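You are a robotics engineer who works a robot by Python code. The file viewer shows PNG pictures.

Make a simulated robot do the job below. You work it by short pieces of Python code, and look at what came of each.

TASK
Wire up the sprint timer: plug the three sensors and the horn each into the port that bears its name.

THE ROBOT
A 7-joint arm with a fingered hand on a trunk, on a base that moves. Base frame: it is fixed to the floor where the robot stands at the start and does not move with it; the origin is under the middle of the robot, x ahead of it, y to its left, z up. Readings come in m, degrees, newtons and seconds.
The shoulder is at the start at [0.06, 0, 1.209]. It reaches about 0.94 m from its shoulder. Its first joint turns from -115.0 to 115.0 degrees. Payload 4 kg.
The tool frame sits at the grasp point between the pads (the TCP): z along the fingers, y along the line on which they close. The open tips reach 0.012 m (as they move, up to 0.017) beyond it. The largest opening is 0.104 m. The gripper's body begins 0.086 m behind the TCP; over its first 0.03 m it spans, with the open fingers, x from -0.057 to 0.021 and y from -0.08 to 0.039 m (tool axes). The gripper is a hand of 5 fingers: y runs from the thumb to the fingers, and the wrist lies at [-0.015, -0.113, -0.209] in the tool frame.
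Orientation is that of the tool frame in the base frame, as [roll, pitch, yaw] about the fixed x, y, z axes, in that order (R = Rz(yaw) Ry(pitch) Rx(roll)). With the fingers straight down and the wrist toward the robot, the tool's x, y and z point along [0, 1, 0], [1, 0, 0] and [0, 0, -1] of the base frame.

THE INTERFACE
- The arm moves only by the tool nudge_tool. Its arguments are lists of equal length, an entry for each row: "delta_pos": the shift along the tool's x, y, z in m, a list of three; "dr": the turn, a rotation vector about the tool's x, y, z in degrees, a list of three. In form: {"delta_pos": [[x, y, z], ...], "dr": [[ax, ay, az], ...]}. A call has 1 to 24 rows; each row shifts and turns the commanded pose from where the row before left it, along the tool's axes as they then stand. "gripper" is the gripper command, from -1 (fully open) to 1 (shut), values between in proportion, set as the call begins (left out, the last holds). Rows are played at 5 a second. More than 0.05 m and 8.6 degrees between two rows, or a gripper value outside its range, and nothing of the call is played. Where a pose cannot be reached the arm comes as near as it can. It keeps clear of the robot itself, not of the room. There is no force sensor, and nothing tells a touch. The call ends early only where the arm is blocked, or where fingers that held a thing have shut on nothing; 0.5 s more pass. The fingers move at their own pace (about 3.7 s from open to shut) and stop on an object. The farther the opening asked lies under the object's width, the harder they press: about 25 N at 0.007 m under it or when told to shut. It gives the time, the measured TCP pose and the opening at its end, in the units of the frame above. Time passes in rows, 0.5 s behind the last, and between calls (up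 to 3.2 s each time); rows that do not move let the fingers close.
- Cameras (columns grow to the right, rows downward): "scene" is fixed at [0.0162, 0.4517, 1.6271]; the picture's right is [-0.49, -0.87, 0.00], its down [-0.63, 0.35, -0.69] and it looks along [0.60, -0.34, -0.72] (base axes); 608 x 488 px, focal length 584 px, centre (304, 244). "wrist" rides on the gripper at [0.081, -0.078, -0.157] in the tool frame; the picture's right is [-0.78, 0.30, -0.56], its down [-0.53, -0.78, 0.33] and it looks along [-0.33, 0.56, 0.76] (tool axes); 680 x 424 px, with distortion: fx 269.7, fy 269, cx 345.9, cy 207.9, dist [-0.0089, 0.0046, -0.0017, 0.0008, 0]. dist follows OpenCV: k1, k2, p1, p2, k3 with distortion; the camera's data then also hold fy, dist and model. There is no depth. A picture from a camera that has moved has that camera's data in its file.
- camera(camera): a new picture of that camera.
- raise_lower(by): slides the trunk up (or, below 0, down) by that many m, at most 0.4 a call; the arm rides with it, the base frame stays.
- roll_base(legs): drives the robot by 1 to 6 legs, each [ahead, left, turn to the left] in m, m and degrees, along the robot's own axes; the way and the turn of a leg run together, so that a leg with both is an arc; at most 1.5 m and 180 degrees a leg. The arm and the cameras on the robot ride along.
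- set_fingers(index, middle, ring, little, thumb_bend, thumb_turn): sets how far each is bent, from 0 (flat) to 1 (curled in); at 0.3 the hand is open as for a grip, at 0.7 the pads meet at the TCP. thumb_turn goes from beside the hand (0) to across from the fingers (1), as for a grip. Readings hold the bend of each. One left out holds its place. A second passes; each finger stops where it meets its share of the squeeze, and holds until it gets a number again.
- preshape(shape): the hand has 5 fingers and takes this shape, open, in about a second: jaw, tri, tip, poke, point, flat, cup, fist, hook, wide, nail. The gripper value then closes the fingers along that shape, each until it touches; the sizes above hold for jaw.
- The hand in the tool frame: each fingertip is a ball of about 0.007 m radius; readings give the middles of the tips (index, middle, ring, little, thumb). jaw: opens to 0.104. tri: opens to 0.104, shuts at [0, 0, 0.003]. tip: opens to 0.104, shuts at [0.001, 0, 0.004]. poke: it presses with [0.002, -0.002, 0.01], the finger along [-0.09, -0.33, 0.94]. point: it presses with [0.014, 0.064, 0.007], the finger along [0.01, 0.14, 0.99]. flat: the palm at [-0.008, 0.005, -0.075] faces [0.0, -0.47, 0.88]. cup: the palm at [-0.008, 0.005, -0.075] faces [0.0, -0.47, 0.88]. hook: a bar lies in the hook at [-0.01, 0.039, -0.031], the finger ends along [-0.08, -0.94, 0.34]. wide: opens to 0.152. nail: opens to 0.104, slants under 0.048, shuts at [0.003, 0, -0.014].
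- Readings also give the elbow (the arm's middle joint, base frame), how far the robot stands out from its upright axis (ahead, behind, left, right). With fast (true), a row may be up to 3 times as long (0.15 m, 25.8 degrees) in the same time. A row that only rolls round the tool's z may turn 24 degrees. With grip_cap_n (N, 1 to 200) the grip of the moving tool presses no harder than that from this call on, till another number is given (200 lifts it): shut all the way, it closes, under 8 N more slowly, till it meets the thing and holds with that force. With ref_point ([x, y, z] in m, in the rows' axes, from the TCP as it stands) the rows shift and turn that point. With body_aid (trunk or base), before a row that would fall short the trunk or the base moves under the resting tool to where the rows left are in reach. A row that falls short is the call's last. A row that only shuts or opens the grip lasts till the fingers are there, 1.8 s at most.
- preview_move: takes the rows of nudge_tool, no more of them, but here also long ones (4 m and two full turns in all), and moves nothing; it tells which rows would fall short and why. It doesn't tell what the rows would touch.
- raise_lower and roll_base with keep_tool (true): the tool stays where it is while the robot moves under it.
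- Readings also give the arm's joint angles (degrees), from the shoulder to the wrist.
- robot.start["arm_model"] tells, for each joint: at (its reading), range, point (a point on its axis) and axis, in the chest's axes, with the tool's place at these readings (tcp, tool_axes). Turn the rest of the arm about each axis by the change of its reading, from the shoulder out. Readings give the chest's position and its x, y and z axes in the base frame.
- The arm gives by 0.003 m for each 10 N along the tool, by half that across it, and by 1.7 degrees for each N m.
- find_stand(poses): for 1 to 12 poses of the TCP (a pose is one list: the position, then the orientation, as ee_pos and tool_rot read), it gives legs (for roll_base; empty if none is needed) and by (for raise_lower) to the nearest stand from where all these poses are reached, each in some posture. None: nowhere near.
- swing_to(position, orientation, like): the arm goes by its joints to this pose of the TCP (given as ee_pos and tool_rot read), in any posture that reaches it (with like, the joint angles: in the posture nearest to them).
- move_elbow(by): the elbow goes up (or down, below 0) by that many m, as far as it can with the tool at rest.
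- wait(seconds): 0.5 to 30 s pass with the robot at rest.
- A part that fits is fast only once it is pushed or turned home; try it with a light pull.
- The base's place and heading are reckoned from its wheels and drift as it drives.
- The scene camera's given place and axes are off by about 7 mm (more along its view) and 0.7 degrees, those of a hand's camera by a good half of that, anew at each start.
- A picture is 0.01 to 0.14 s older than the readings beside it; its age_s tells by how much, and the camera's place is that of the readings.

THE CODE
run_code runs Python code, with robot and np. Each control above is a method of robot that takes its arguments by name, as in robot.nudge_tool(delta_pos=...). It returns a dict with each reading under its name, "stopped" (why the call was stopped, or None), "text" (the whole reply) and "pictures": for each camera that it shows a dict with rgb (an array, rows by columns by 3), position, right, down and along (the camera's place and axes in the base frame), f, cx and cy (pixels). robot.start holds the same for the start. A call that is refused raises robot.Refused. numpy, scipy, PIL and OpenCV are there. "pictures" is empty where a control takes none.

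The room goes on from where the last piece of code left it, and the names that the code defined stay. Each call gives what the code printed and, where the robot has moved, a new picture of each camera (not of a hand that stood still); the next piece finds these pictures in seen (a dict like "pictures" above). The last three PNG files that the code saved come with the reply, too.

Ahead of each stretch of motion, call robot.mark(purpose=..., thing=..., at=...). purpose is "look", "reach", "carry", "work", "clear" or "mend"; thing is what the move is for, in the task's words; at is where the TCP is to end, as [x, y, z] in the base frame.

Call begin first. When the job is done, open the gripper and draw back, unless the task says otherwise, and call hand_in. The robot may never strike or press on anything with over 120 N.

Request:
begin()

```text
The code runs in /workdir/runs/start0.
clock: 0.0
ee_pos: [0.4446, -0.1794, 1.1259]
tool_rot: [180.0, 0.1, 90.0]
finger_gap: 0.1038
shape: jaw
bend: [0.3, 0.3, 0.3, 0.3, 0.3, 0.97]
fingertips: [[0.0055, 0.0583, 0.0028], [-0.0112, 0.0581, 0.0038], [-0.0282, 0.0593, -0.0002], [-0.0431, 0.0574, -0.0189], [-0.0002, -0.0597, 0.0022]]
joint angles: [22.2, 10.1, -14.6, 118.7, 51.7, 30.1, -76.8]
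elbow: [0.1182, -0.0211, 1.5518]
trunk travel left (down, up): [-0.789, 0.201]
robot x, y, heading: [-0.0019, 0.002, -0.0]
stands out: [0.522, 0.276, 0.276, 0.276]
chest position: [0.0003, 0.0004, 1.2089]
chest axes: [[1.0, 0.0, -0.0008], [0.0, 1.0, -0.0002], [0.0008, 0.0002, 1.0]]
at 0 s; pictures: scene, wrist
```

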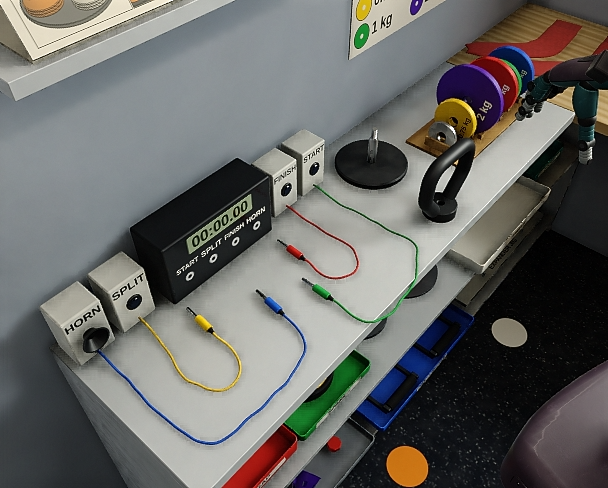

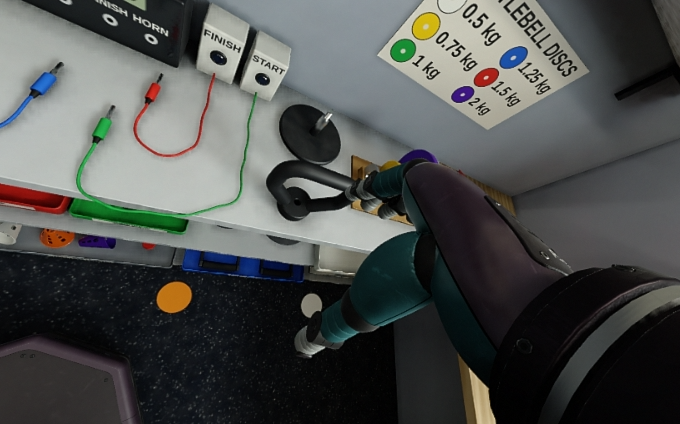

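```python
import numpy as np, cv2
from PIL import Image
s=robot.start
print(s.keys())
for k,v in s.items():
    if k not in('pictures','text'): print(k,v)
for c,p in s['pictures'].items():
    print(c,{k:v for k,v in p.items() if k!='rgb'})
def zoom(p,box,z=4,name='z.png'):
    im=Image.fromarray(p['rgb'] if isinstance(p,dict) else p).crop(box)
    im=im.resize((im.width*z,im.height*z),Image.BICUBIC); im.save(name)
S0=s['pictures']['scene'];W0=s['pictures']['wrist']
zoom(S0,(30,110,430,460),3,'a.png')
zoom(W0,(0,0,340,230),4,'b.png')
```

```text
dict_keys(['stopped', 'text', 'clock', 'ee_pos', 'tool_rot', 'finger_gap', 'shape', 'bend', 'fingertips', 'joint angles', 'elbow', 'trunk travel left (down, up)', 'robot x, y, heading', 'stands out', 'chest position', 'chest axes', 'pictures', 'arm_model'])
stopped None
clock 0.0
ee_pos [0.4446, -0.1794, 1.1259]
tool_rot [180.0, 0.1, 90.0]
finger_gap 0.1038
shape jaw
bend [0.3, 0.3, 0.3, 0.3, 0.3, 0.97]
fingertips [[0.0055, 0.0583, 0.0028], [-0.0112, 0.0581, 0.0038], [-0.0282, 0.0593, -0.0002], [-0.0431, 0.0574, -0.0189], [-0.0002, -0.0597, 0.0022]]
joint angles [22.2, 10.1, -14.6, 118.7, 51.7, 30.1, -76.8]
elbow [0.1182, -0.0211, 1.5518]
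trunk travel left (down, up) [-0.789, 0.201]
robot x, y, heading [-0.0019, 0.002, -0.0]
stands out [0.522, 0.276, 0.276, 0.276]
chest position [0.0003, 0.0004, 1.2089]
chest axes [[1.0, 0.0, -0.0008], [0.0, 1.0, -0.0002], [0.0008, 0.0002, 1.0]]
arm_model {'at': [22.19, 10.14, -14.56, 118.72, 51.72, 30.05, -76.82], 'range': [[-112.0, 112.0], [-18.0, 155.0], [-147.0, 147.0], [2.0, 152.0], [-164.0, 164.0], [-115.0, 115.0], [-172.0, 172.0]], 'point': [[0.0591, -0.0002, -0.0998], [0.059, -0.0002, 0.0002], [0.076, -0.0072, 0.1035], [0.1158, -0.0235, 0.3447], [0.1844, -0.0781, 0.2751], [0.3302, -0.1942, 0.127], [0.3724, -0.1942, 0.0712]], 'axis': [[0.0008, 0.0002, -1.0], [0.3777, 0.9259, 0.0005], [0.1622, -0.0667, 0.9845], [0.5947, 0.8028, -0.0436], [0.6126, -0.4876, -0.622], [0.7771, 0.2279, 0.5867], [0.6025, 0.0, -0.7981]], 'slides': [False, False, False, False, False, False, False], 'tcp': [0.4438, -0.1792, -0.0821], 'tool_axes': [[0.0001, 1.0, 0.0001], [1.0, -0.0001, 0.0009], [0.0009, 0.0001, -1.0]]}
scene {'position': array([0.0162, 0.4517, 1.6271]), 'right': array([-0.4878, -0.8729,  0.    ]), 'down': array([-0.6296,  0.3519, -0.6927]), 'along': array([ 0.6047, -0.3379, -0.7212]), 'f': 584.5, 'cx': 304.0, 'cy': 244.0, 'age_s': 0.104}
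wrist {'position': array([ 0.3698, -0.0977,  1.2833]), 'right': array([ 0.2969, -0.7754,  0.5573]), 'down': array([-0.7766, -0.5357, -0.3315]), 'along': array([ 0.5557, -0.3343, -0.7613]), 'f': 269.7, 'cx': 345.9, 'cy': 207.9, 'fy': 269.0, 'dist': array([-0.0089,  0.0046, -0.0017,  0.0008,  0.    ]), 'model': 'radial', 'age_s': 0.078}
at 0 s; pictures: a.png, b.png
```

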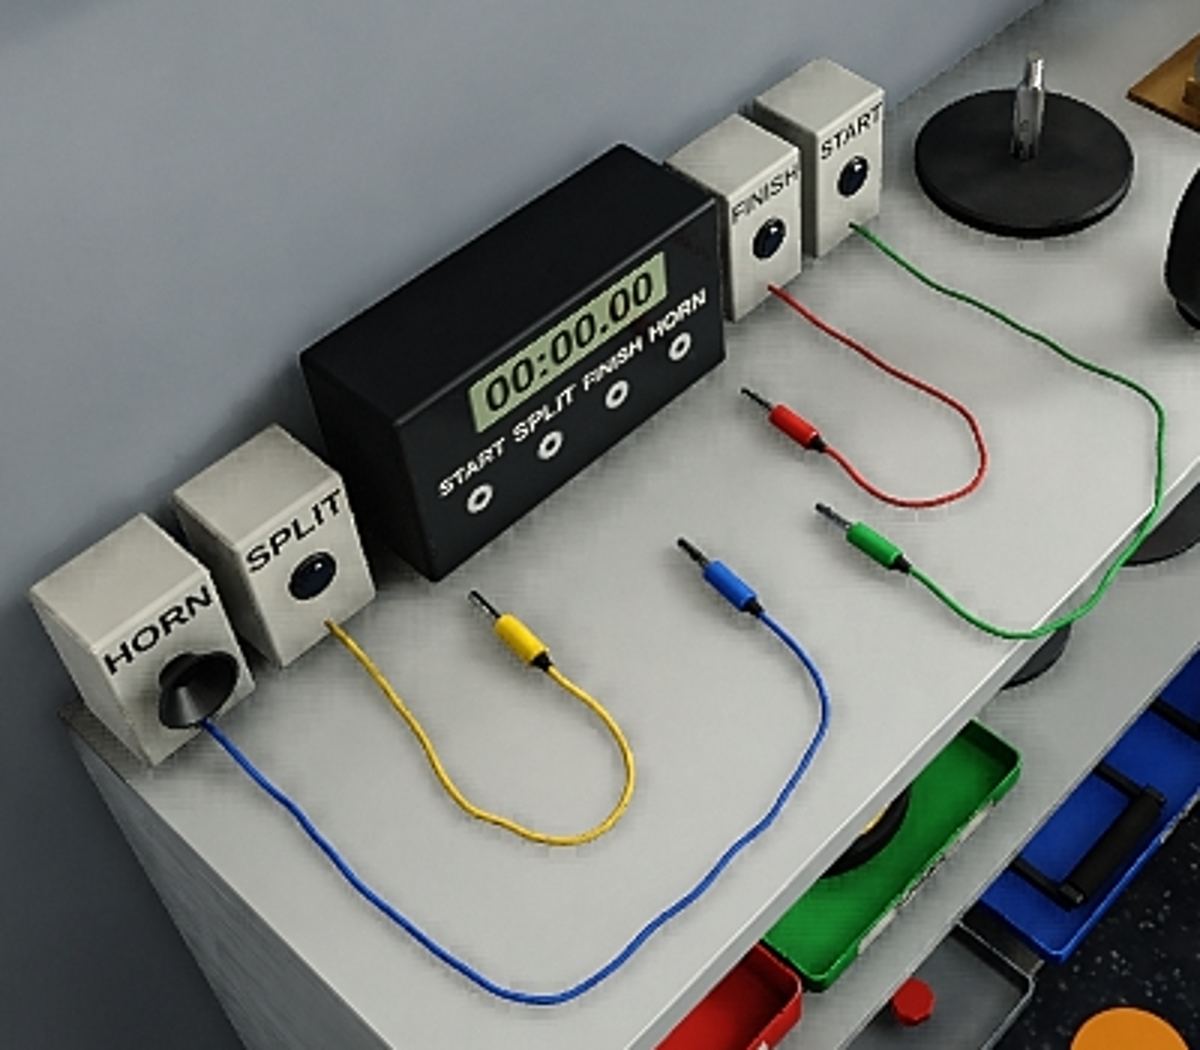

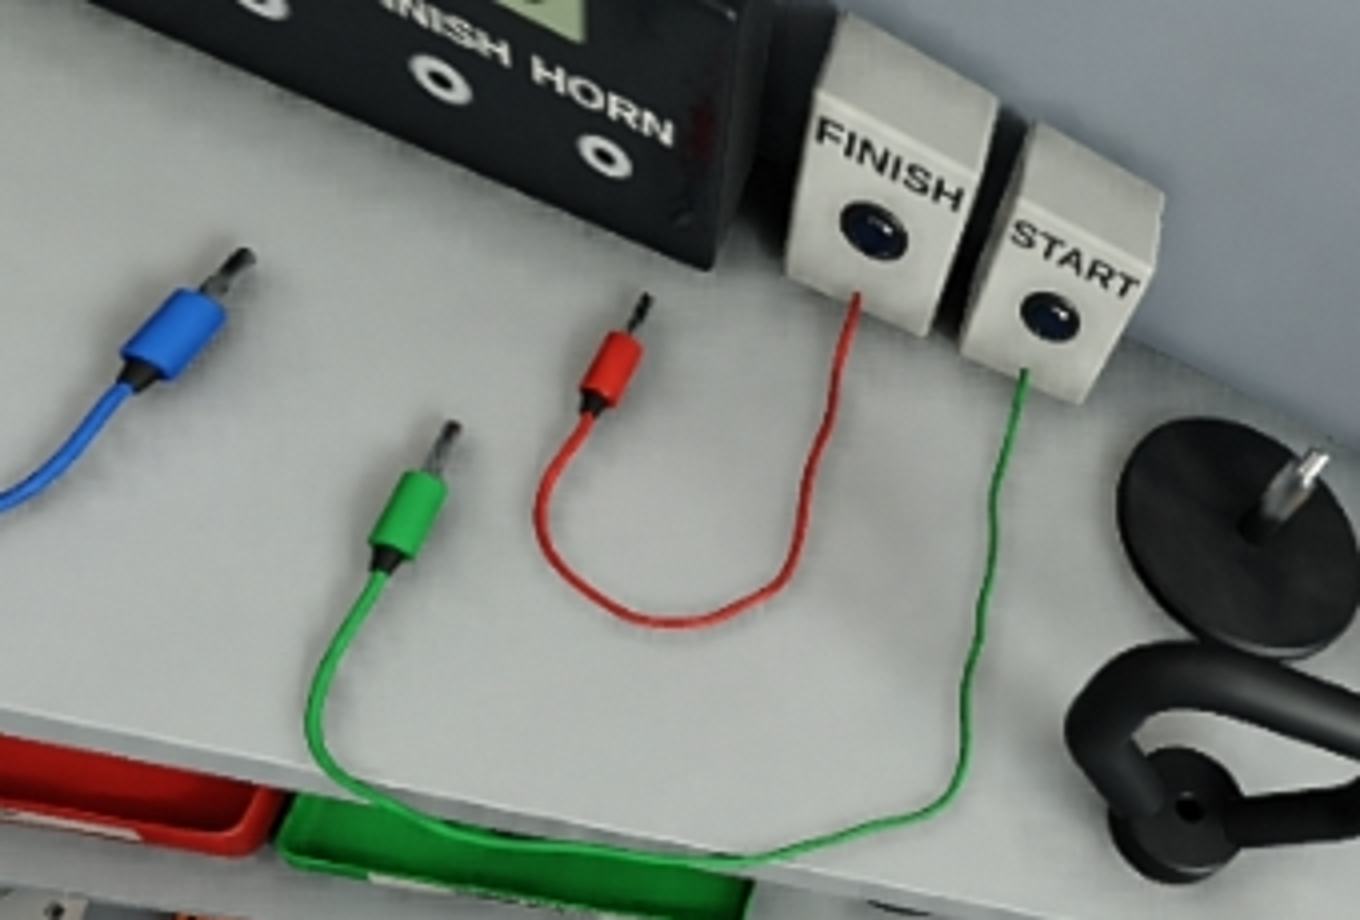

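```python
from scipy.spatial.transform import Rotation as Rot
def ray(p,uv):
    uv=np.array(uv,float)
    if 'dist' in p:
        K=np.array([[p['f'],0,p['cx']],[0,p['fy'],p['cy']],[0,0,1]])
        x,y=cv2.undistortPoints(uv.reshape(1,1,2),K,np.array(p['dist']))[0,0]
    else:
        x,y=(uv[0]-p['cx'])/p['f'],(uv[1]-p['cy'])/p['f']
    d=x*np.array(p['right'])+y*np.array(p['down'])+np.array(p['along'])
    return np.array(p['position']),d/np.linalg.norm(d)
def proj(p,X):
    X=np.atleast_2d(X)-np.array(p['position'])
    c=np.stack([X@p['right'],X@p['down'],X@p['along']],1)
    x=c[:,0]/c[:,2];y=c[:,1]/c[:,2]
    if 'dist' in p:
        k1,k2,p1,p2,k3=p['dist'];r2=x*x+y*y
        g=1+k1*r2+k2*r2*r2+k3*r2**3
        x,y=x*g+2*p1*x*y+p2*(r2+2*x*x),y*g+p1*(r2+2*y*y)+2*p2*x*y
    return np.squeeze(np.stack([p['cx']+p['f']*x,p['cy']+p.get('fy',p['f'])*y],1))
def tri(*obs):
    A=np.zeros((3,3));b=np.zeros(3);rs=[ray(p,uv) for p,uv in obs]
    for o,d in rs:
        M=np.eye(3)-np.outer(d,d);A+=M;b+=M@o
    X=np.linalg.solve(A,b)
    return X,[float(np.linalg.norm(np.cross(X-o,d))) for o,d in rs]
def onz(p,uv,z):
    o,d=ray(p,uv);return o+d*(z-o[2])/d[2]
def avg(cam,n=6):
    ps=[robot.camera(camera=cam)['pictures'][cam] for i in range(n)]
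    p=dict(ps[-1]);p['rgb']=np.mean([q['rgb'].astype(float) for q in ps],0).round().astype(np.uint8)
    return p
np.set_printoptions(precision=4,suppress=True)
sa=lambda x,y:(30+x/3-.5,110+y/3-.5)
wb=lambda x,y:(x/4-.5,y/4-.5)
pairs={'horn port':((680,346),(605,157)),'finish port':((617,394),(440,79)),'timer corner':((725,360),(712,270)),
'blue tip':((681,541),(248,252)),'blue mid':((729,585),(174,333)),'blue end':((762,613),(130,388)),
'green tip':((818,507),(455,424)),'green mid':((873,545),(408,514)),'green end':((910,569),(382,570)),
'red tip':((743,390),(648,294)),'red mid':((794,425),(611,367)),'red end':((827,448),(589,413)),
'fin lead':((771,288),(856,294)),'start lead':((852,226),(1024,370)),'fin lens':((768,238),(873,231)),'start lens':((852,176),(1050,316)),
'start top':((884,90),(1156,268)),'start bot':((880,213),(1082,403)),'fin bot':((800,274),(926,336))}
for k,(a,b) in pairs.items():
    X,e=tri((S0,sa(*a)),(W0,wb(*b)));print(k,X,np.round(e[0],4))
r=robot.camera(camera='scene');print(r.get('clock'),r['text'])
print(np.abs(r['pictures']['scene']['rgb'].astype(float)-S0['rgb']).mean())
```

```text
horn port [0.7347 0.1501 0.8673] 0.0037
finish port [0.7179 0.2007 0.8657] 0.0034
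timer corner [0.7503 0.1137 0.8268] 0.0016
blue tip [0.6282 0.2048 0.8273] 0.0013
blue mid [0.5861 0.1947 0.8264] 0.0013
blue end [0.5603 0.1872 0.8256] 0.0007
green tip [0.6114 0.1226 0.8293] 0.0004
green mid [0.5703 0.1086 0.8292] 0.0004
green end [0.5456 0.0991 0.8295] 0.0008
red tip [0.7145 0.1185 0.8326] 0.0023
red mid [0.6718 0.1051 0.8334] 0.0021
red end [0.6461 0.0966 0.8336] 0.0011
fin lead [0.7792 0.0636 0.8426] 0.0031
start lead [ 0.8035 -0.012   0.8462] 0.0034
fin lens [0.7808 0.0635 0.8828] 0.0046
start lens [ 0.8048 -0.0125  0.8867] 0.0048
start top [ 0.8171 -0.0424  0.9383] 0.0044
start bot [ 0.8167 -0.0415  0.8376] 0.0021
fin bot [0.7947 0.0338 0.8307] 0.0023
None taken
0.9112201610583837
at 0 s; pictures: none, as the robot has not moved
```

```python
S1=avg('scene',10);W1=avg('wrist',10)
zoom(S1,(120,145,290,315),7,'a.png')
zoom(S1,(170,225,350,345),7,'b.png')
zoom(W1,(250,120,680,424),3,'c.png')
```

```text
at 0 s; pictures: a.png, b.png, c.png
```

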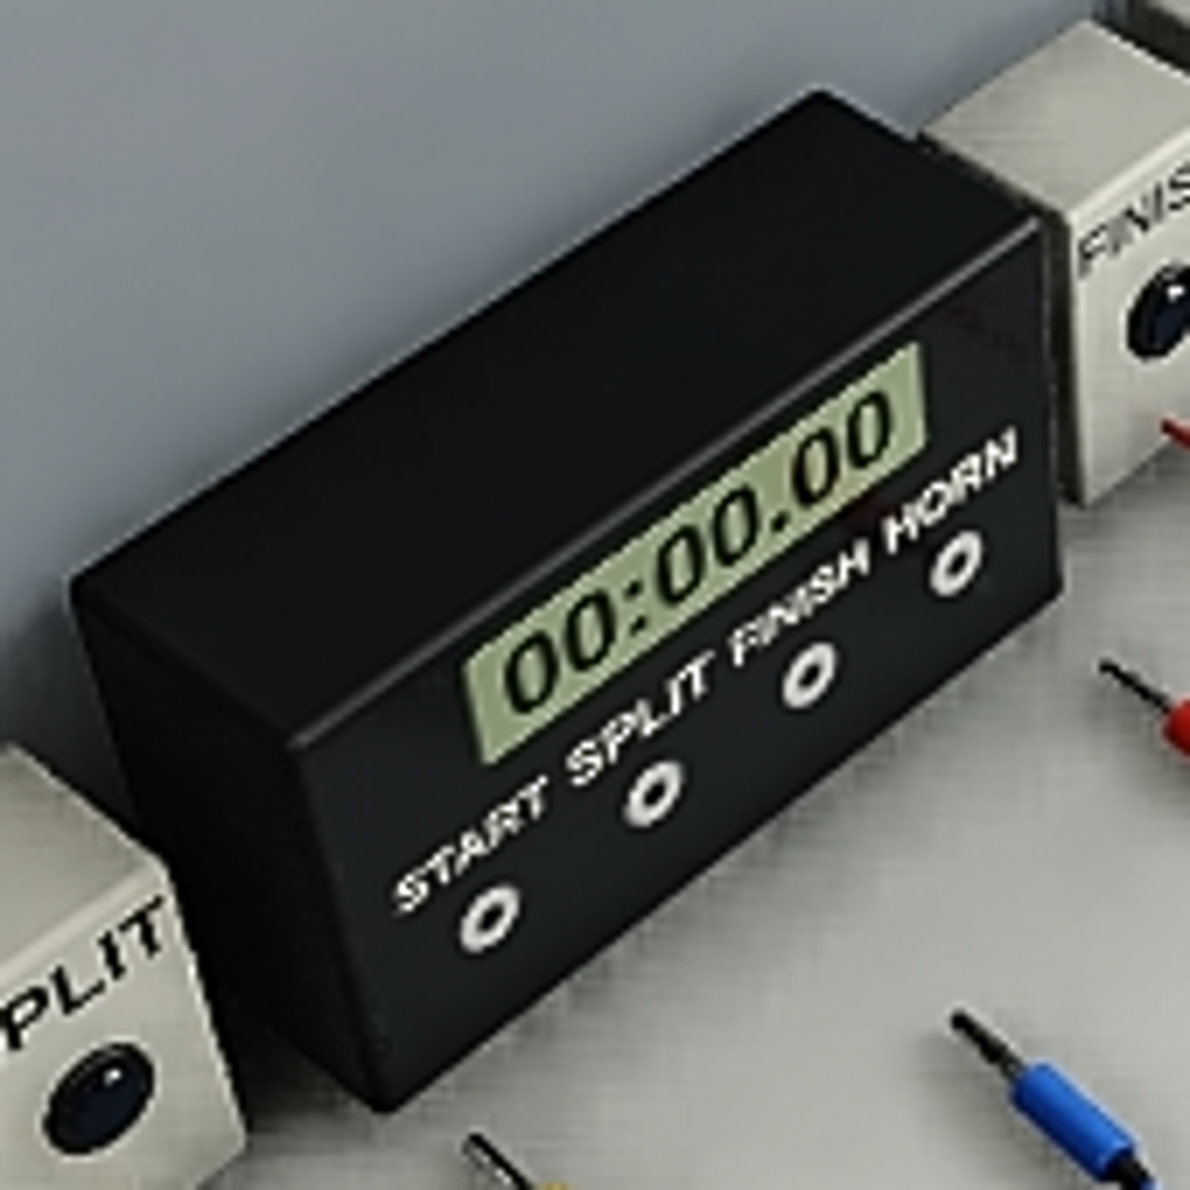

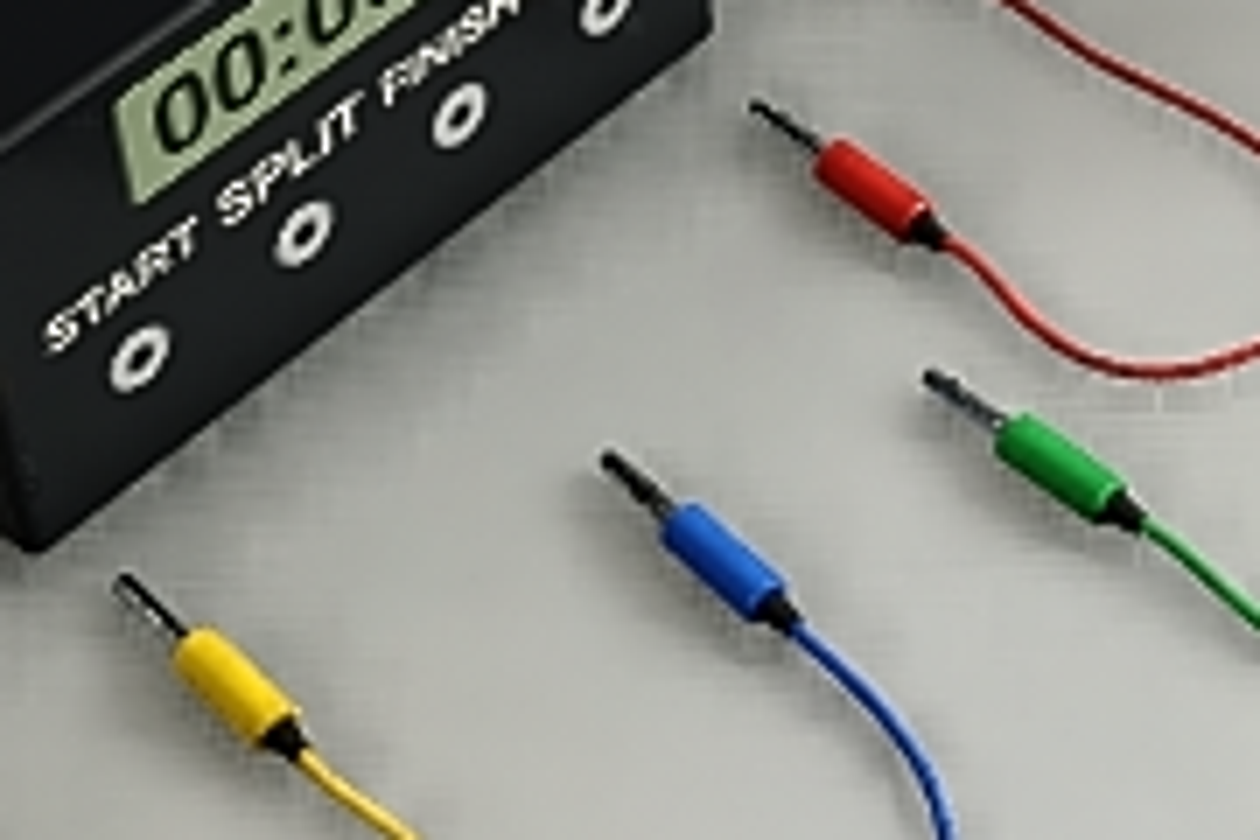

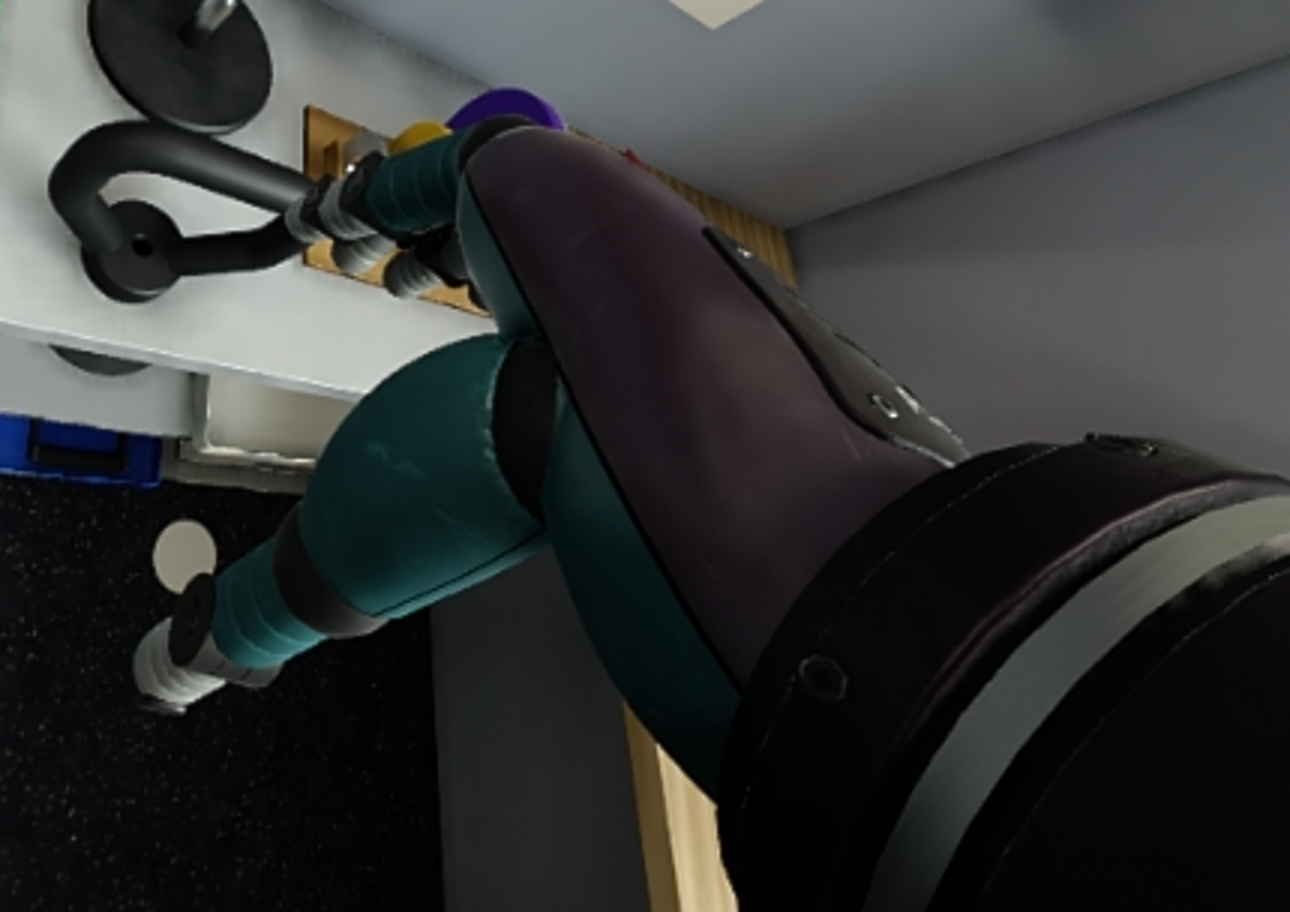

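```python
from scipy.optimize import least_squares
za=lambda x,y:(120+x/7-.5,145+y/7-.5)
ports_px=[za(490,918),za(654,793),za(810,676),za(956,564)]
P=np.array([onz(S1,u,0.866) for u in ports_px]);print(P,np.linalg.norm(np.diff(P,axis=0),axis=1))
d=P[0]-P[3];hd=np.degrees(np.arctan2(d[1],d[0]))-90;print(hd)
O=P.mean(0);A=np.array([np.cos(np.radians(hd)),np.sin(np.radians(hd)),0]);L=np.array([-A[1],A[0],0]);Z=np.array([0,0,1.])
def tob(X):return np.array([(X-O)@A,(X-O)@L,X[2]])
def frb(a,l,z):return np.array([O[0],O[1],0])+a*A+l*L+z*Z
def ona(p,uv,a):
    o,d=ray(p,uv);return o+d*(a-(o-O)@A)/(d@A)
for n,u in dict(bl=za(390,1115),br=za(1062,592),tl=za(293,743),tr=za(1040,217)).items():print(n,tob(ona(S1,u,0)))
zt=tob(ona(S1,za(293,743),0))[2]
for n,u in dict(bl=za(68,583),br=za(818,85)).items():print(n,tob(onz(S1,u,zt)))
for n,u in dict(backleft=(50,346),back=(390,103),front1=(222,487),front2=(560,125)).items():print(n,tob(onz(S1,u,.822)))
def topview(p,z,a0=-0.4,a1=0.15,l0=0.4,l1=-0.5,res=0.00075):
    aa=np.arange(a1,a0,-res);ll=np.arange(l0,l1,-res)
    G=np.array([O[0],O[1],z])+aa[:,None,None]*A+ll[None,:,None]*L
    uv=proj(p,G.reshape(-1,3)).reshape(len(aa),len(ll),2).astype(np.float32)
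    im=cv2.remap(p['rgb'],uv[...,0],uv[...,1],cv2.INTER_CUBIC)
    for a in np.arange(np.ceil(a0/.05)*.05,a1,.05):
        for l in np.arange(np.ceil(l1/.05)*.05,l0,.05):
            cv2.circle(im,(int(round((l0-l)/res)),int(round((a1-a)/res))),4 if abs(a)<1e-6 and abs(l)<1e-6 else 1,(255,0,255),-1)
    return im
Image.fromarray(topview(S1,0.828)).save('a.png')
zoom(S1,(0,0,304,150),4,'b.png')
```

```text
[[0.6845 0.3034 0.866 ]
 [0.7033 0.2519 0.866 ]
 [0.7217 0.2004 0.866 ]
 [0.7406 0.1492 0.866 ]] [0.0548 0.0546 0.0546]
20.007644008029388
bl [0.     0.1221 0.8268]
br [-0.     -0.1209  0.8264]
tl [0.     0.1225 0.9613]
tr [ 0.     -0.1207  0.9607]
bl [0.0792 0.1236 0.9613]
br [ 0.0811 -0.1217  0.9613]
backleft [0.0915 0.3113 0.822 ]
back [ 0.0838 -0.6429  0.822 ]
front1 [-0.2876  0.286   0.822 ]
front2 [-0.2761 -0.829   0.822 ]
at 0 s; pictures: a.png, b.png
```

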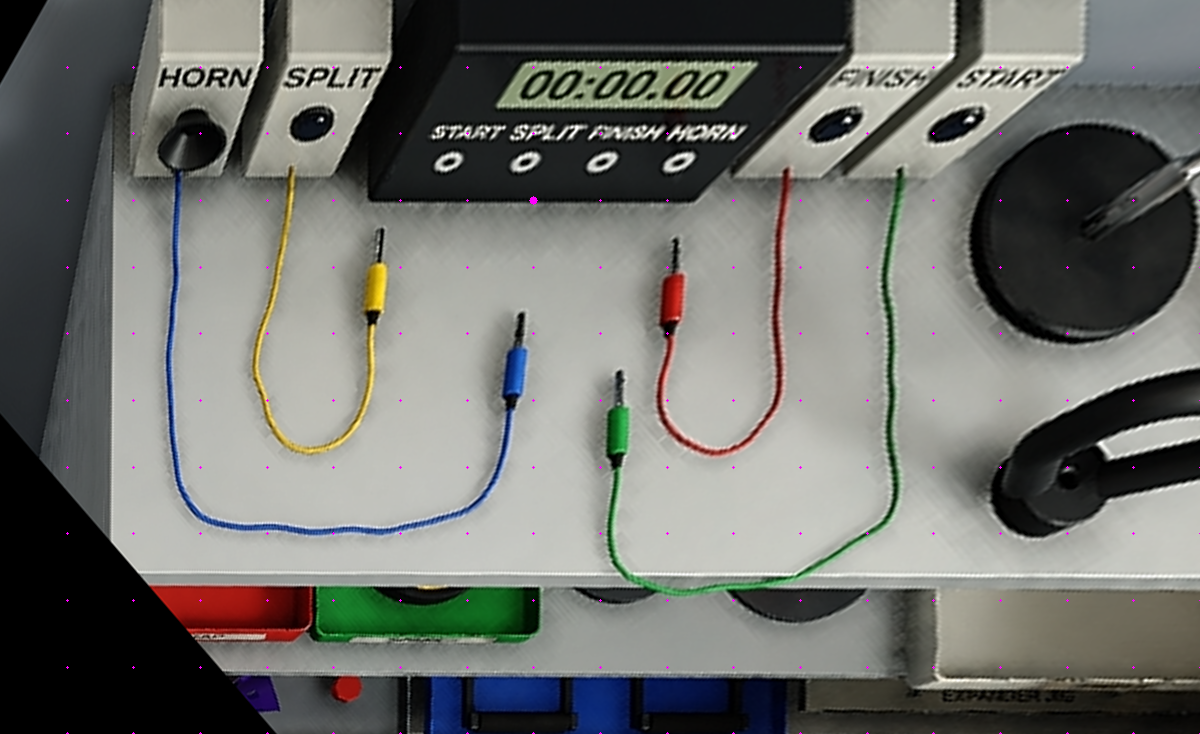

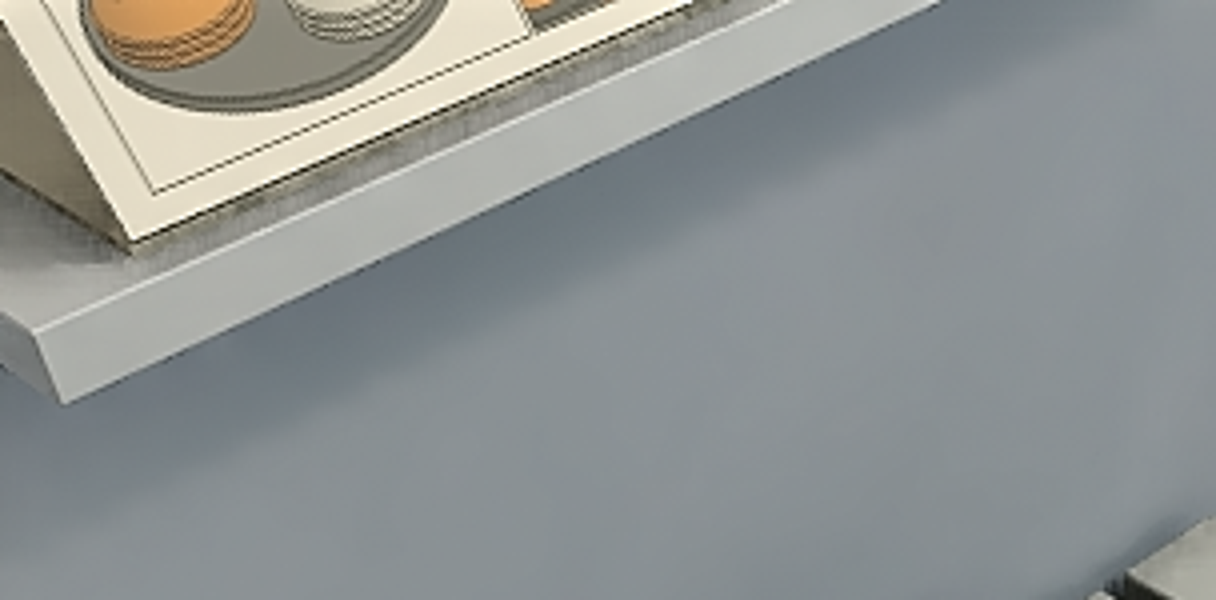

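```python
for a in(-0.03,-0.06,-0.11,-0.16,-0.2):
    print(a,tob(ona(S1,(16,100.5),a)),tob(ona(S1,(8.5,82.5),a)),tob(ona(S1,(235,0),a)))
AM=s['arm_model']
def fk(q,chest=np.array([0,0,1.209]),Rc=np.eye(3)):
    R=np.eye(3);t=np.zeros(3);pts=[]
    for i in range(7):
        p=np.array(AM['point'][i]);ax=np.array(AM['axis'][i]);ax=ax/np.linalg.norm(ax)
        pts.append(R@p+t)
        Ri=Rot.from_rotvec(ax*np.radians(q[i]-AM['at'][i])).as_matrix()
        t=R@(p-Ri@p)+t;R=R@Ri
    tcp=R@np.array(AM['tcp'])+t;Rt=R@np.array(AM['tool_axes']).T
    return chest+Rc@tcp,Rc@Rt,chest+np.array(pts)@Rc.T
print(fk(s['joint angles']))
def Rtool(yaw=0,lean=0,roll=0):
    h=np.radians(hd+yaw);x=np.array([np.cos(h),np.sin(h),0]);z=-Z;y=np.cross(z,x)
    R=np.stack([x,y,z],1)
    return R@Rot.from_euler('x',roll,degrees=True).as_matrix()@Rot.from_euler('y',lean,degrees=True).as_matrix()
def rpy(R):return Rot.from_matrix(R).as_euler('xyz',degrees=True)
def Rof(r):return Rot.from_euler('xyz',r,degrees=True).as_matrix()
print(Rtool(0,15))
R0=Rof(s['tool_rot']);p0=np.array(s['ee_pos'])
for lean in (0,15):
  for n,b in dict(yel=(-0.067,0.118,0.836),red=(-0.073,-0.105,0.836),green=(-0.17,-0.063,0.836),start=(-0.02,0.08,0.866),horn=(-0.02,-0.08,0.866)).items():
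    R=Rtool(0,lean);p=frb(*b)
    r=robot.preview_move(delta_pos=[list(R0.T@(p-p0))],dr=[list(Rot.from_matrix(R0.T@R).as_rotvec(degrees=True))])
    print(lean,n,p,r['text'])
print(r.keys())
print('kettle top',tri((S1,(466,143)),(W1,(325,172))))
```

```text
-0.03 [-0.03    0.2545  1.3067] [-0.03    0.2546  1.3269] [-0.03   -0.0501  1.3071]
-0.06 [-0.06    0.2652  1.3243] [-0.06    0.2653  1.3433] [-0.06   -0.0227  1.3246]
-0.11 [-0.11    0.2831  1.3536] [-0.11    0.2832  1.3708] [-0.11    0.0231  1.3539]
-0.16 [-0.16    0.3009  1.3828] [-0.16    0.301   1.3982] [-0.16    0.0688  1.3831]
-0.2 [-0.2     0.3152  1.4063] [-0.2     0.3153  1.4201] [-0.2     0.1053  1.4065]
(array([ 0.4437, -0.1795,  1.1273]), array([[ 0.0005,  1.    ,  0.0014],
       [ 1.    , -0.0005,  0.0002],
       [ 0.0002,  0.0014, -1.    ]]), array([[ 0.0591, -0.0002,  1.1092],
       [ 0.059 , -0.0002,  1.2092],
       [ 0.0759, -0.0072,  1.3125],
       [ 0.1156, -0.0234,  1.5537],
       [ 0.1842, -0.0781,  1.4842],
       [ 0.33  , -0.1944,  1.3363],
       [ 0.3722, -0.1944,  1.2806]]))
[[ 0.9076  0.3421  0.2432]
 [ 0.3305 -0.9396  0.0886]
 [ 0.2588  0.     -0.9659]]
0 yel [0.6092 0.3142 0.836 ] every row is in reach
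fingertips at the last pose, as now bent (base frame): [[0.635, 0.263, 0.834], [0.619, 0.256, 0.833], [0.603, 0.25, 0.837], [0.589, 0.247, 0.856], [0.589, 0.371, 0.835]]
0 red [0.6799 0.1026 0.836 ] every row is in reach
fingertips at the last pose, as now bent (base frame): [[0.706, 0.051, 0.834], [0.69, 0.044, 0.833], [0.674, 0.038, 0.837], [0.659, 0.035, 0.856], [0.66, 0.159, 0.835]]
0 green [0.5743 0.1089 0.836 ] every row is in reach
fingertips at the last pose, as now bent (base frame): [[0.6, 0.057, 0.834], [0.584, 0.051, 0.833], [0.568, 0.045, 0.837], [0.554, 0.041, 0.856], [0.554, 0.165, 0.835]]
0 start [0.6664 0.2946 0.866 ] every row is in reach
fingertips at the last pose, as now bent (base frame): [[0.692, 0.243, 0.864], [0.676, 0.236, 0.863], [0.661, 0.23, 0.867], [0.646, 0.227, 0.886], [0.646, 0.351, 0.865]]
0 horn [0.7211 0.1442 0.866 ] every row is in reach
fingertips at the last pose, as now bent (base frame): [[0.747, 0.093, 0.864], [0.731, 0.086, 0.863], [0.715, 0.08, 0.867], [0.7, 0.077, 0.886], [0.701, 0.201, 0.865]]
15 yel [0.6092 0.3142 0.836 ] every row is in reach
fingertips at the last pose, as now bent (base frame): [[0.635, 0.263, 0.836], [0.621, 0.256, 0.83], [0.604, 0.25, 0.83], [0.585, 0.246, 0.844], [0.59, 0.371, 0.835]]
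15 red [0.6799 0.1026 0.836 ] every row is in reach
fingertips at the last pose, as now bent (base frame): [[0.706, 0.051, 0.835], [0.691, 0.045, 0.83], [0.675, 0.039, 0.829], [0.656, 0.034, 0.844], [0.66, 0.159, 0.835]]
15 green [0.5743 0.1089 0.836 ] every row is in reach
fingertips at the last pose, as now bent (base frame): [[0.601, 0.058, 0.835], [0.586, 0.051, 0.83], [0.569, 0.045, 0.829], [0.55, 0.04, 0.844], [0.555, 0.165, 0.835]]
15 start [0.6664 0.2946 0.866 ] every row is in reach
fingertips at the last pose, as now bent (base frame): [[0.693, 0.243, 0.866], [0.678, 0.237, 0.86], [0.661, 0.231, 0.86], [0.642, 0.226, 0.874], [0.647, 0.351, 0.865]]
15 horn [0.7211 0.1442 0.866 ] every row is in reach
fingertips at the last pose, as now bent (base frame): [[0.747, 0.093, 0.865], [0.733, 0.086, 0.86], [0.716, 0.08, 0.859], [0.697, 0.076, 0.874], [0.702, 0.201, 0.865]]
dict_keys(['stopped', 'text', 'every row is in reach', 'fingertips at the last pose, as now bent (base frame)', 'pictures'])
kettle top (array([ 0.5659, -0.1594,  1.0522]), [0.002138437791830905, 0.0021384377918308457])
at 0 s; pictures: scene, wrist
```

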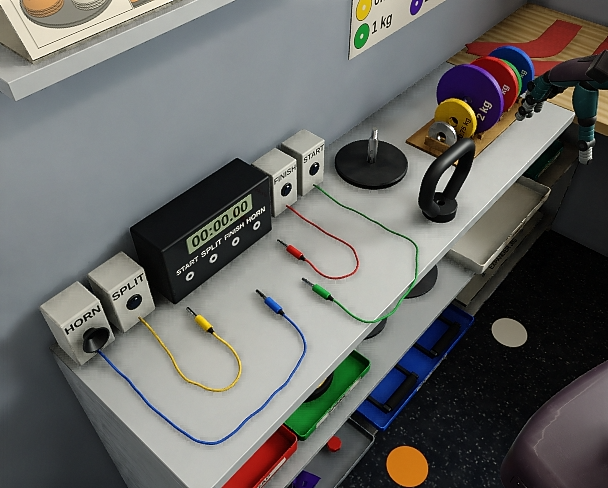

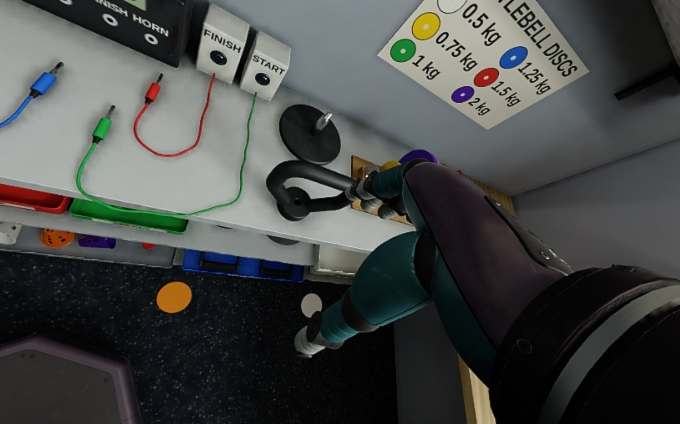

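```python
from scipy.spatial.transform import Slerp
def ik(q,p,R,chest=np.array([0,0,1.209])):
    q=np.array(q,float)
    for it in range(30):
        t,Rt,_=fk(q,chest);e=np.r_[p-t,0.3*Rot.from_matrix(R@Rt.T).as_rotvec()]
        if np.linalg.norm(e)<1e-5:break
        J=np.zeros((6,7))
        for i in range(7):
            q2=q.copy();q2[i]+=0.01;t2,R2,_=fk(q2,chest)
            J[:,i]=np.r_[t2-t,0.3*Rot.from_matrix(R2@Rt.T).as_rotvec()]/0.01
        q+=J.T@np.linalg.solve(J@J.T+1e-9*np.eye(6),e)
    return q
def ikpath(q,p,R,n=20):
    t,Rt,_=fk(q);sl=Slerp([0,1],Rot.from_matrix([Rt,R]))
    for u in np.linspace(0,1,n+1)[1:]:q=ik(q,t+(p-t)*u,sl(u).as_matrix())
    return q
def segd(a,b,c,d):
    u=np.linspace(0,1,60)[:,None];X=a+(b-a)*u;Y=c+(d-c)*np.linspace(0,1,200)[:,None]
    return np.linalg.norm(X[:,None]-Y[None],axis=2).min()
q=s['joint angles']
for n,b,le,ro in [('yel',(-0.067,0.118,0.838),5,0),('split',(-0.05,0.027,0.87),5,20),('split',(-0.02,0.027,0.87),5,20),('green',(-0.17,-0.063,0.838),5,0),('start',(-0.02,0.08,0.87),5,20),('red',(-0.073,-0.105,0.838),5,0),('horn',(-0.02,-0.08,0.87),5,20)]:
    R=Rtool(0,le,0);R=Rot.from_rotvec(A*np.radians(ro)).as_matrix()@R
    q=ikpath(q,frb(*b),R);t,Rt,pts=fk(q);tip=t+0.048*A
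    print(n,q.round(0),'elbow',tob(pts[3]),'j6',tob(pts[5]),'j7',tob(pts[6]),'LOS',round(segd(pts[4],pts[5],tip,S1['position']),3))
print(Rtool(0,0,20),Rot.from_rotvec(A*np.radians(20)).as_matrix()@Rtool())
print(tob(p0),tob(onz(S1,(438,210),.83)))
zoom(S1,(400,30,608,240),5,'a.png')
```

```text
yel [-42.  83.  -5.  43. 147. -68. -50.] elbow [-0.3701  0.1431  1.2496] j6 [-0.1002  0.2314  1.0451] j7 [-0.0953  0.1893  0.9895] LOS 0.029
split [-23.  72.   4.  55. 153. -53. -67.] elbow [-0.3589  0.028   1.3162] j6 [-0.0832  0.0627  1.1034] j7 [-0.0783  0.0422  1.0367] LOS 0.099
split [-23.  78.   5.  44. 154. -58. -70.] elbow [-0.3503  0.0273  1.2849] j6 [-0.0532  0.0627  1.1034] j7 [-0.0483  0.0422  1.0367] LOS 0.102
green [-35.  67. -15.  85. 139. -38. -45.] elbow [-0.38    0.096   1.3437] j6 [-0.2032  0.0504  1.0451] j7 [-0.1983  0.0083  0.9895] LOS 0.034
start [-28.  79.   5.  41. 154. -61. -66.] elbow [-0.3512  0.0558  1.2769] j6 [-0.0532  0.1157  1.1034] j7 [-0.0483  0.0952  1.0367] LOS 0.096
red [-25.  76. -10.  59. 142. -48. -59.] elbow [-0.3527  0.0405  1.2914] j6 [-0.1062  0.0084  1.0451] j7 [-0.1013 -0.0337  0.9895] LOS 0.052
horn [-13.  78.   5.  44. 153. -56. -79.] elbow [-0.3524 -0.0306  1.2845] j6 [-0.0532 -0.0443  1.1034] j7 [-0.0483 -0.0648  1.0367] LOS 0.115
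[[ 0.9396  0.3215 -0.117 ]
 [ 0.3421 -0.883   0.3214]
 [ 0.     -0.342  -0.9397]] [[ 0.9396  0.3215 -0.117 ]
 [ 0.3421 -0.883   0.3214]
 [ 0.     -0.342  -0.9397]]
[-0.3905 -0.2895  1.1259] [-0.2184 -0.3763  0.83  ]
at 0 s; pictures: a.png
```

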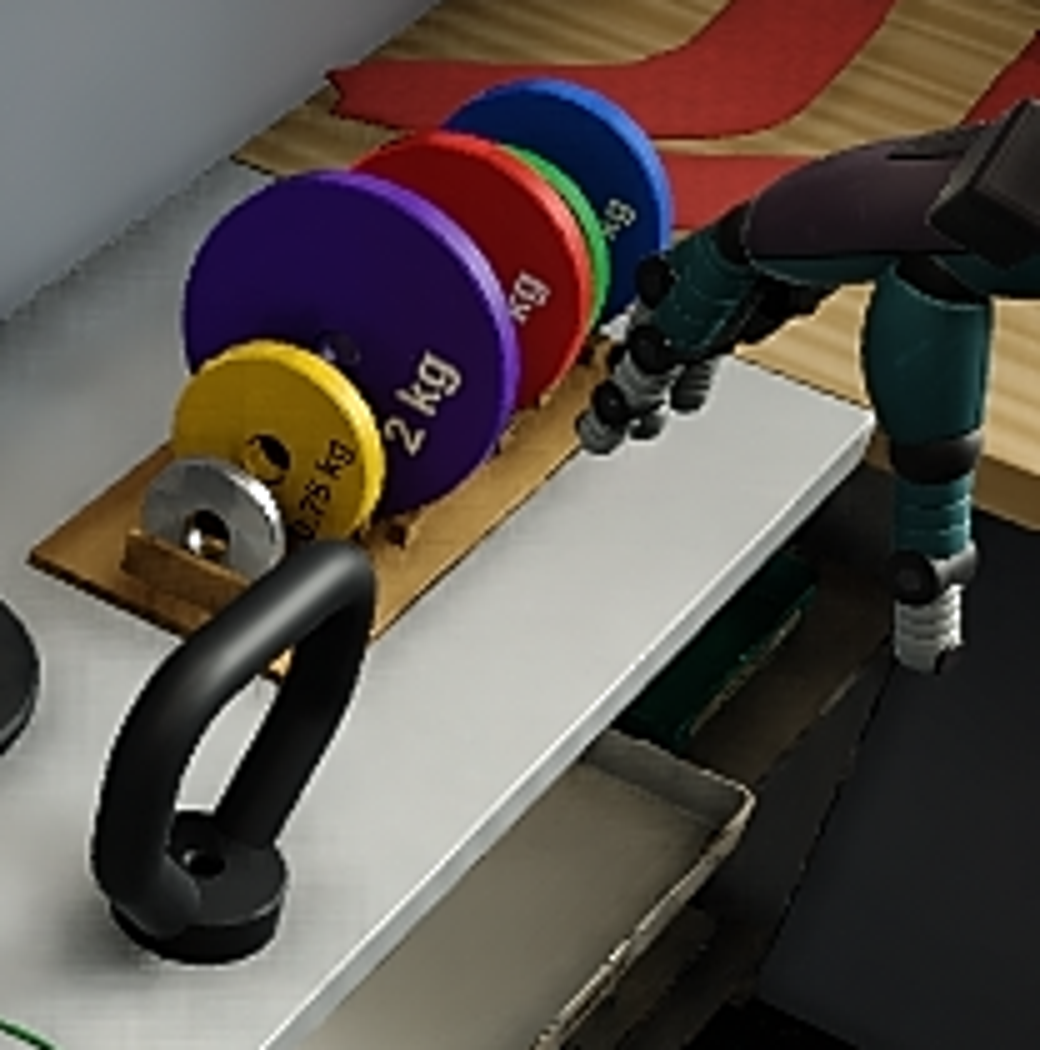

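```python
class St:pass
st=St();st.p=np.array(s['ee_pos']);st.R=Rof([180,0,90]);st.r=s;LOG=[]
def show(r):
    print('t',r['clock'],'stop',r['stopped'],'bench',tob(np.array(r['ee_pos'])),'err mm',((np.array(r['ee_pos'])-st.p)@np.stack([A,L,Z],1)*1000).round(1),'rot err',(Rot.from_matrix(Rof(r['tool_rot'])@st.R.T).as_rotvec(degrees=True)@np.stack([A,L,Z],1)).round(2),'gap',r['finger_gap'])
    print(' q',r['joint angles'],'elbow',tob(np.array(r['elbow'])),'chest',r['chest position'],'bend',r['bend']);print(' tips',r['fingertips'])
def play(poses,gap=None,**kw):
    dp=[];dr=[];p,R=st.p,st.R
    for p2,R2 in poses:
        dp.append([float(v) for v in R.T@(p2-p)]);dr.append([float(v) for v in Rot.from_matrix(R.T@R2).as_rotvec(degrees=True)]);p,R=p2,R2
    if gap is not None:kw['gripper']=float(np.clip(1-gap/0.052,-1,1))
    r=robot.nudge_tool(delta_pos=dp,dr=dr,**kw)
    st.p,st.R,st.r=p,R,r;LOG.append((p,R,{k:v for k,v in r.items() if k!='pictures'}));show(r);return r
def path(ctrl,R=None,v=0.03,w=6,n=None,ease=True,rspan=(0,1)):
    # Bezier from the commanded pose through control points
    R=st.R if R is None else R
    C=np.array([st.p]+list(ctrl));from scipy.special import comb
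    m=len(C)-1;u=np.linspace(0,1,400)[:,None]
    B=sum(comb(m,i)*u**i*(1-u)**(m-i)*C[i] for i in range(m+1))
    sL=np.r_[0,np.cumsum(np.linalg.norm(np.diff(B,axis=0),axis=1))]+np.linspace(0,1e-9,400)
    ang=np.degrees(Rot.from_matrix(st.R.T@R).magnitude())/(rspan[1]-rspan[0])
    n=n or int(max(1,np.ceil(max(sL[-1]/v,ang/w))))
    t=np.arange(1,n+1)/n
    if ease:t=0.4*t+0.6*(3*t*t-2*t**3)
    sl=Slerp([0,1],Rot.from_matrix([st.R,R]))
    return [(np.array([np.interp(k*sL[-1],sL,B[:,j]) for j in range(3)]),sl(np.clip((k-rspan[0])/(rspan[1]-rspan[0]),0,1)).as_matrix()) for k in t]
V={}
def snap(name,n=4):
    V[name]=dict(w=avg('wrist',n),s=avg('scene',n),p=st.p.copy(),R=st.R.copy(),r={k:v for k,v in st.r.items() if k!='pictures'});return V[name]
V['0']=dict(w=W1,s=S1,p=st.p.copy(),R=st.R.copy(),r={k:v for k,v in s.items() if k!='pictures'})
robot.mark(purpose='reach',thing='plug of the SPLIT sensor',at=list(frb(-0.067,0.118,0.84)))
r=robot.preshape(shape='tri');st.r=r;show(r)
r=play(path([frb(-0.26,-0.06,1.01)],Rtool(10,4,0)),gap=0.07)
snap('1');
```

```text
t 0.9 stop None bench [-0.391  -0.2895  1.1254] err mm [-0.4 -0.1 -0.5] rot err [-0.06  0.13 -0.  ] gap 0.102
 q [22.2, 10.2, -14.6, 118.8, 51.7, 30.0, -76.9] elbow [-0.6431 -0.0291  1.5518] chest [0.0003, 0.0004, 1.2089] bend [0.31, 0.3, 0.92, 0.92, 0.3, 0.97]
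 tips [[0.0079, 0.057, 0.0027], [-0.0097, 0.0594, 0.0047], [-0.0256, -0.0072, -0.0504], [-0.0372, -0.0086, -0.055], [-0.0002, -0.0597, 0.0022]]
t 4.5 stop None bench [-0.2589 -0.0605  1.01  ] err mm [ 1.1 -0.5  0. ] rot err [-0.08 -0.12  0.09] gap 0.071
 q [-77.1, 59.8, -69.9, 113.9, 34.1, 32.5, 59.6] elbow [-0.5223  0.2635  1.3833] chest [0.0008, 0.0016, 1.2083] bend [0.43, 0.43, 0.95, 0.96, 0.42, 0.99]
 tips [[0.0086, 0.0417, 0.0038], [-0.0092, 0.0422, 0.0039], [-0.0248, -0.0071, -0.0551], [-0.0364, -0.0077, -0.0617], [0.0004, -0.0429, 0.0027]]
at 5 s; pictures: scene, wrist
```

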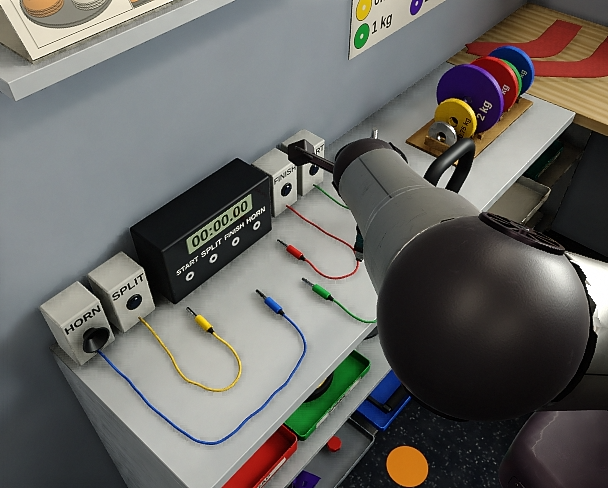

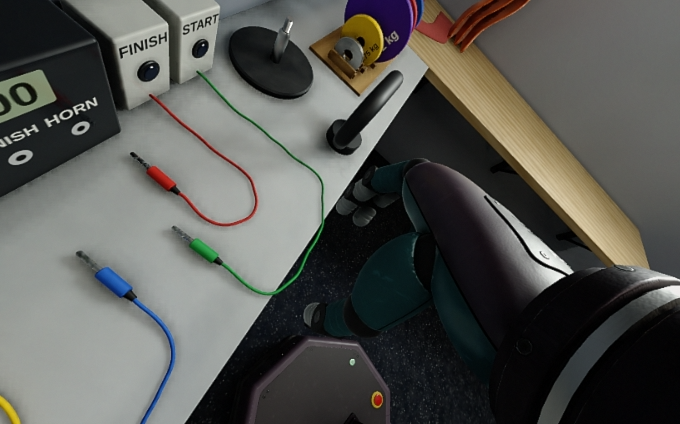

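```python
r=play(path([frb(-0.21,0.04,0.965),frb(-0.16,0.09,0.93)],Rtool(0,4,0)),gap=0.038)
snap('2');
```

```text
t 6.4 stop None bench [-0.161   0.0912  0.9333] err mm [-1.   1.2  3.3] rot err [-0.4   0.2  -0.03] gap 0.0366
 q [-77.5, 81.0, -67.1, 79.5, 36.0, 60.1, 91.3] elbow [-0.503   0.3031  1.2627] chest [-0.0, 0.0028, 1.2089] bend [0.55, 0.56, 0.95, 0.96, 0.57, 1.0]
 tips [[0.0086, 0.0258, 0.0043], [-0.0089, 0.0262, 0.0042], [-0.0248, -0.0071, -0.0551], [-0.0364, -0.0077, -0.0617], [0.0, -0.0268, 0.0038]]
at 6 s; pictures: scene, wrist
```

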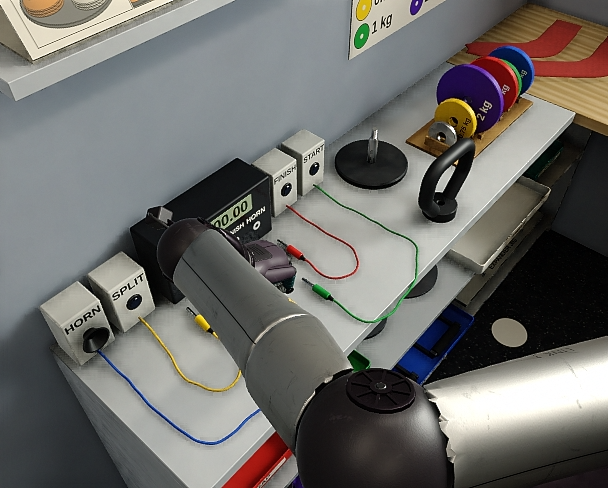

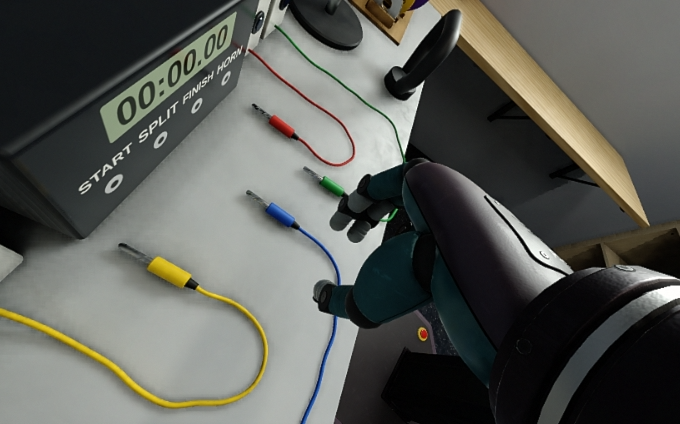

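```python
def camR(p):
    M=np.stack([p['right'],p['down'],p['along']],1);return Rot.from_matrix(M).as_matrix()
for nm,rr,pp in [('0',s,W0),('2',r,r['pictures'].get('wrist'))]:
    if pp is None: continue
    R=Rof(rr['tool_rot']);print(nm,R.T@(pp['position']-rr['ee_pos']),Rot.from_matrix(R.T@camR(pp)).as_rotvec(degrees=True))
R=Rof(s['tool_rot']);tc=R.T@(W0['position']-s['ee_pos']);Rc=R.T@camR(W0)
def toolof(p):
    R=camR(p)@Rc.T;return p['position']-R@tc,R
B=np.stack([A,L,Z],1)
for k,v in V.items():
    p,R=toolof(v['w']);print(k,tob(p),(p-v['p'])@B*1000,Rot.from_matrix(R@v['R'].T).as_rotvec(degrees=True)@B)
print(tob(toolof(seen['wrist'])[0]))
zoom(V['2']['w'],(60,0,360,300),4,'a.png')
zoom(V['1']['w'],(0,30,300,330),4,'b.png')
zoom(V['0']['w'],(0,0,300,160),5,'c.png')
```

```text
0 [ 0.0814 -0.0748 -0.1575] [-38.5121  38.4771 143.6093]
0 [-0.3905 -0.2895  1.1259] [0. 0. 0.] [-0.094   0.0342  0.    ]
1 [-0.2605 -0.0571  1.0102] [-0.4893  2.9243  0.1815] [-0.1088 -0.0441 -0.0735]
2 [-0.1616  0.0942  0.9331] [-1.6397  4.2155  3.0813] [-0.2722  0.3745 -0.0964]
[-0.1616  0.0942  0.9331]
at 6 s; pictures: a.png, b.png, c.png
```

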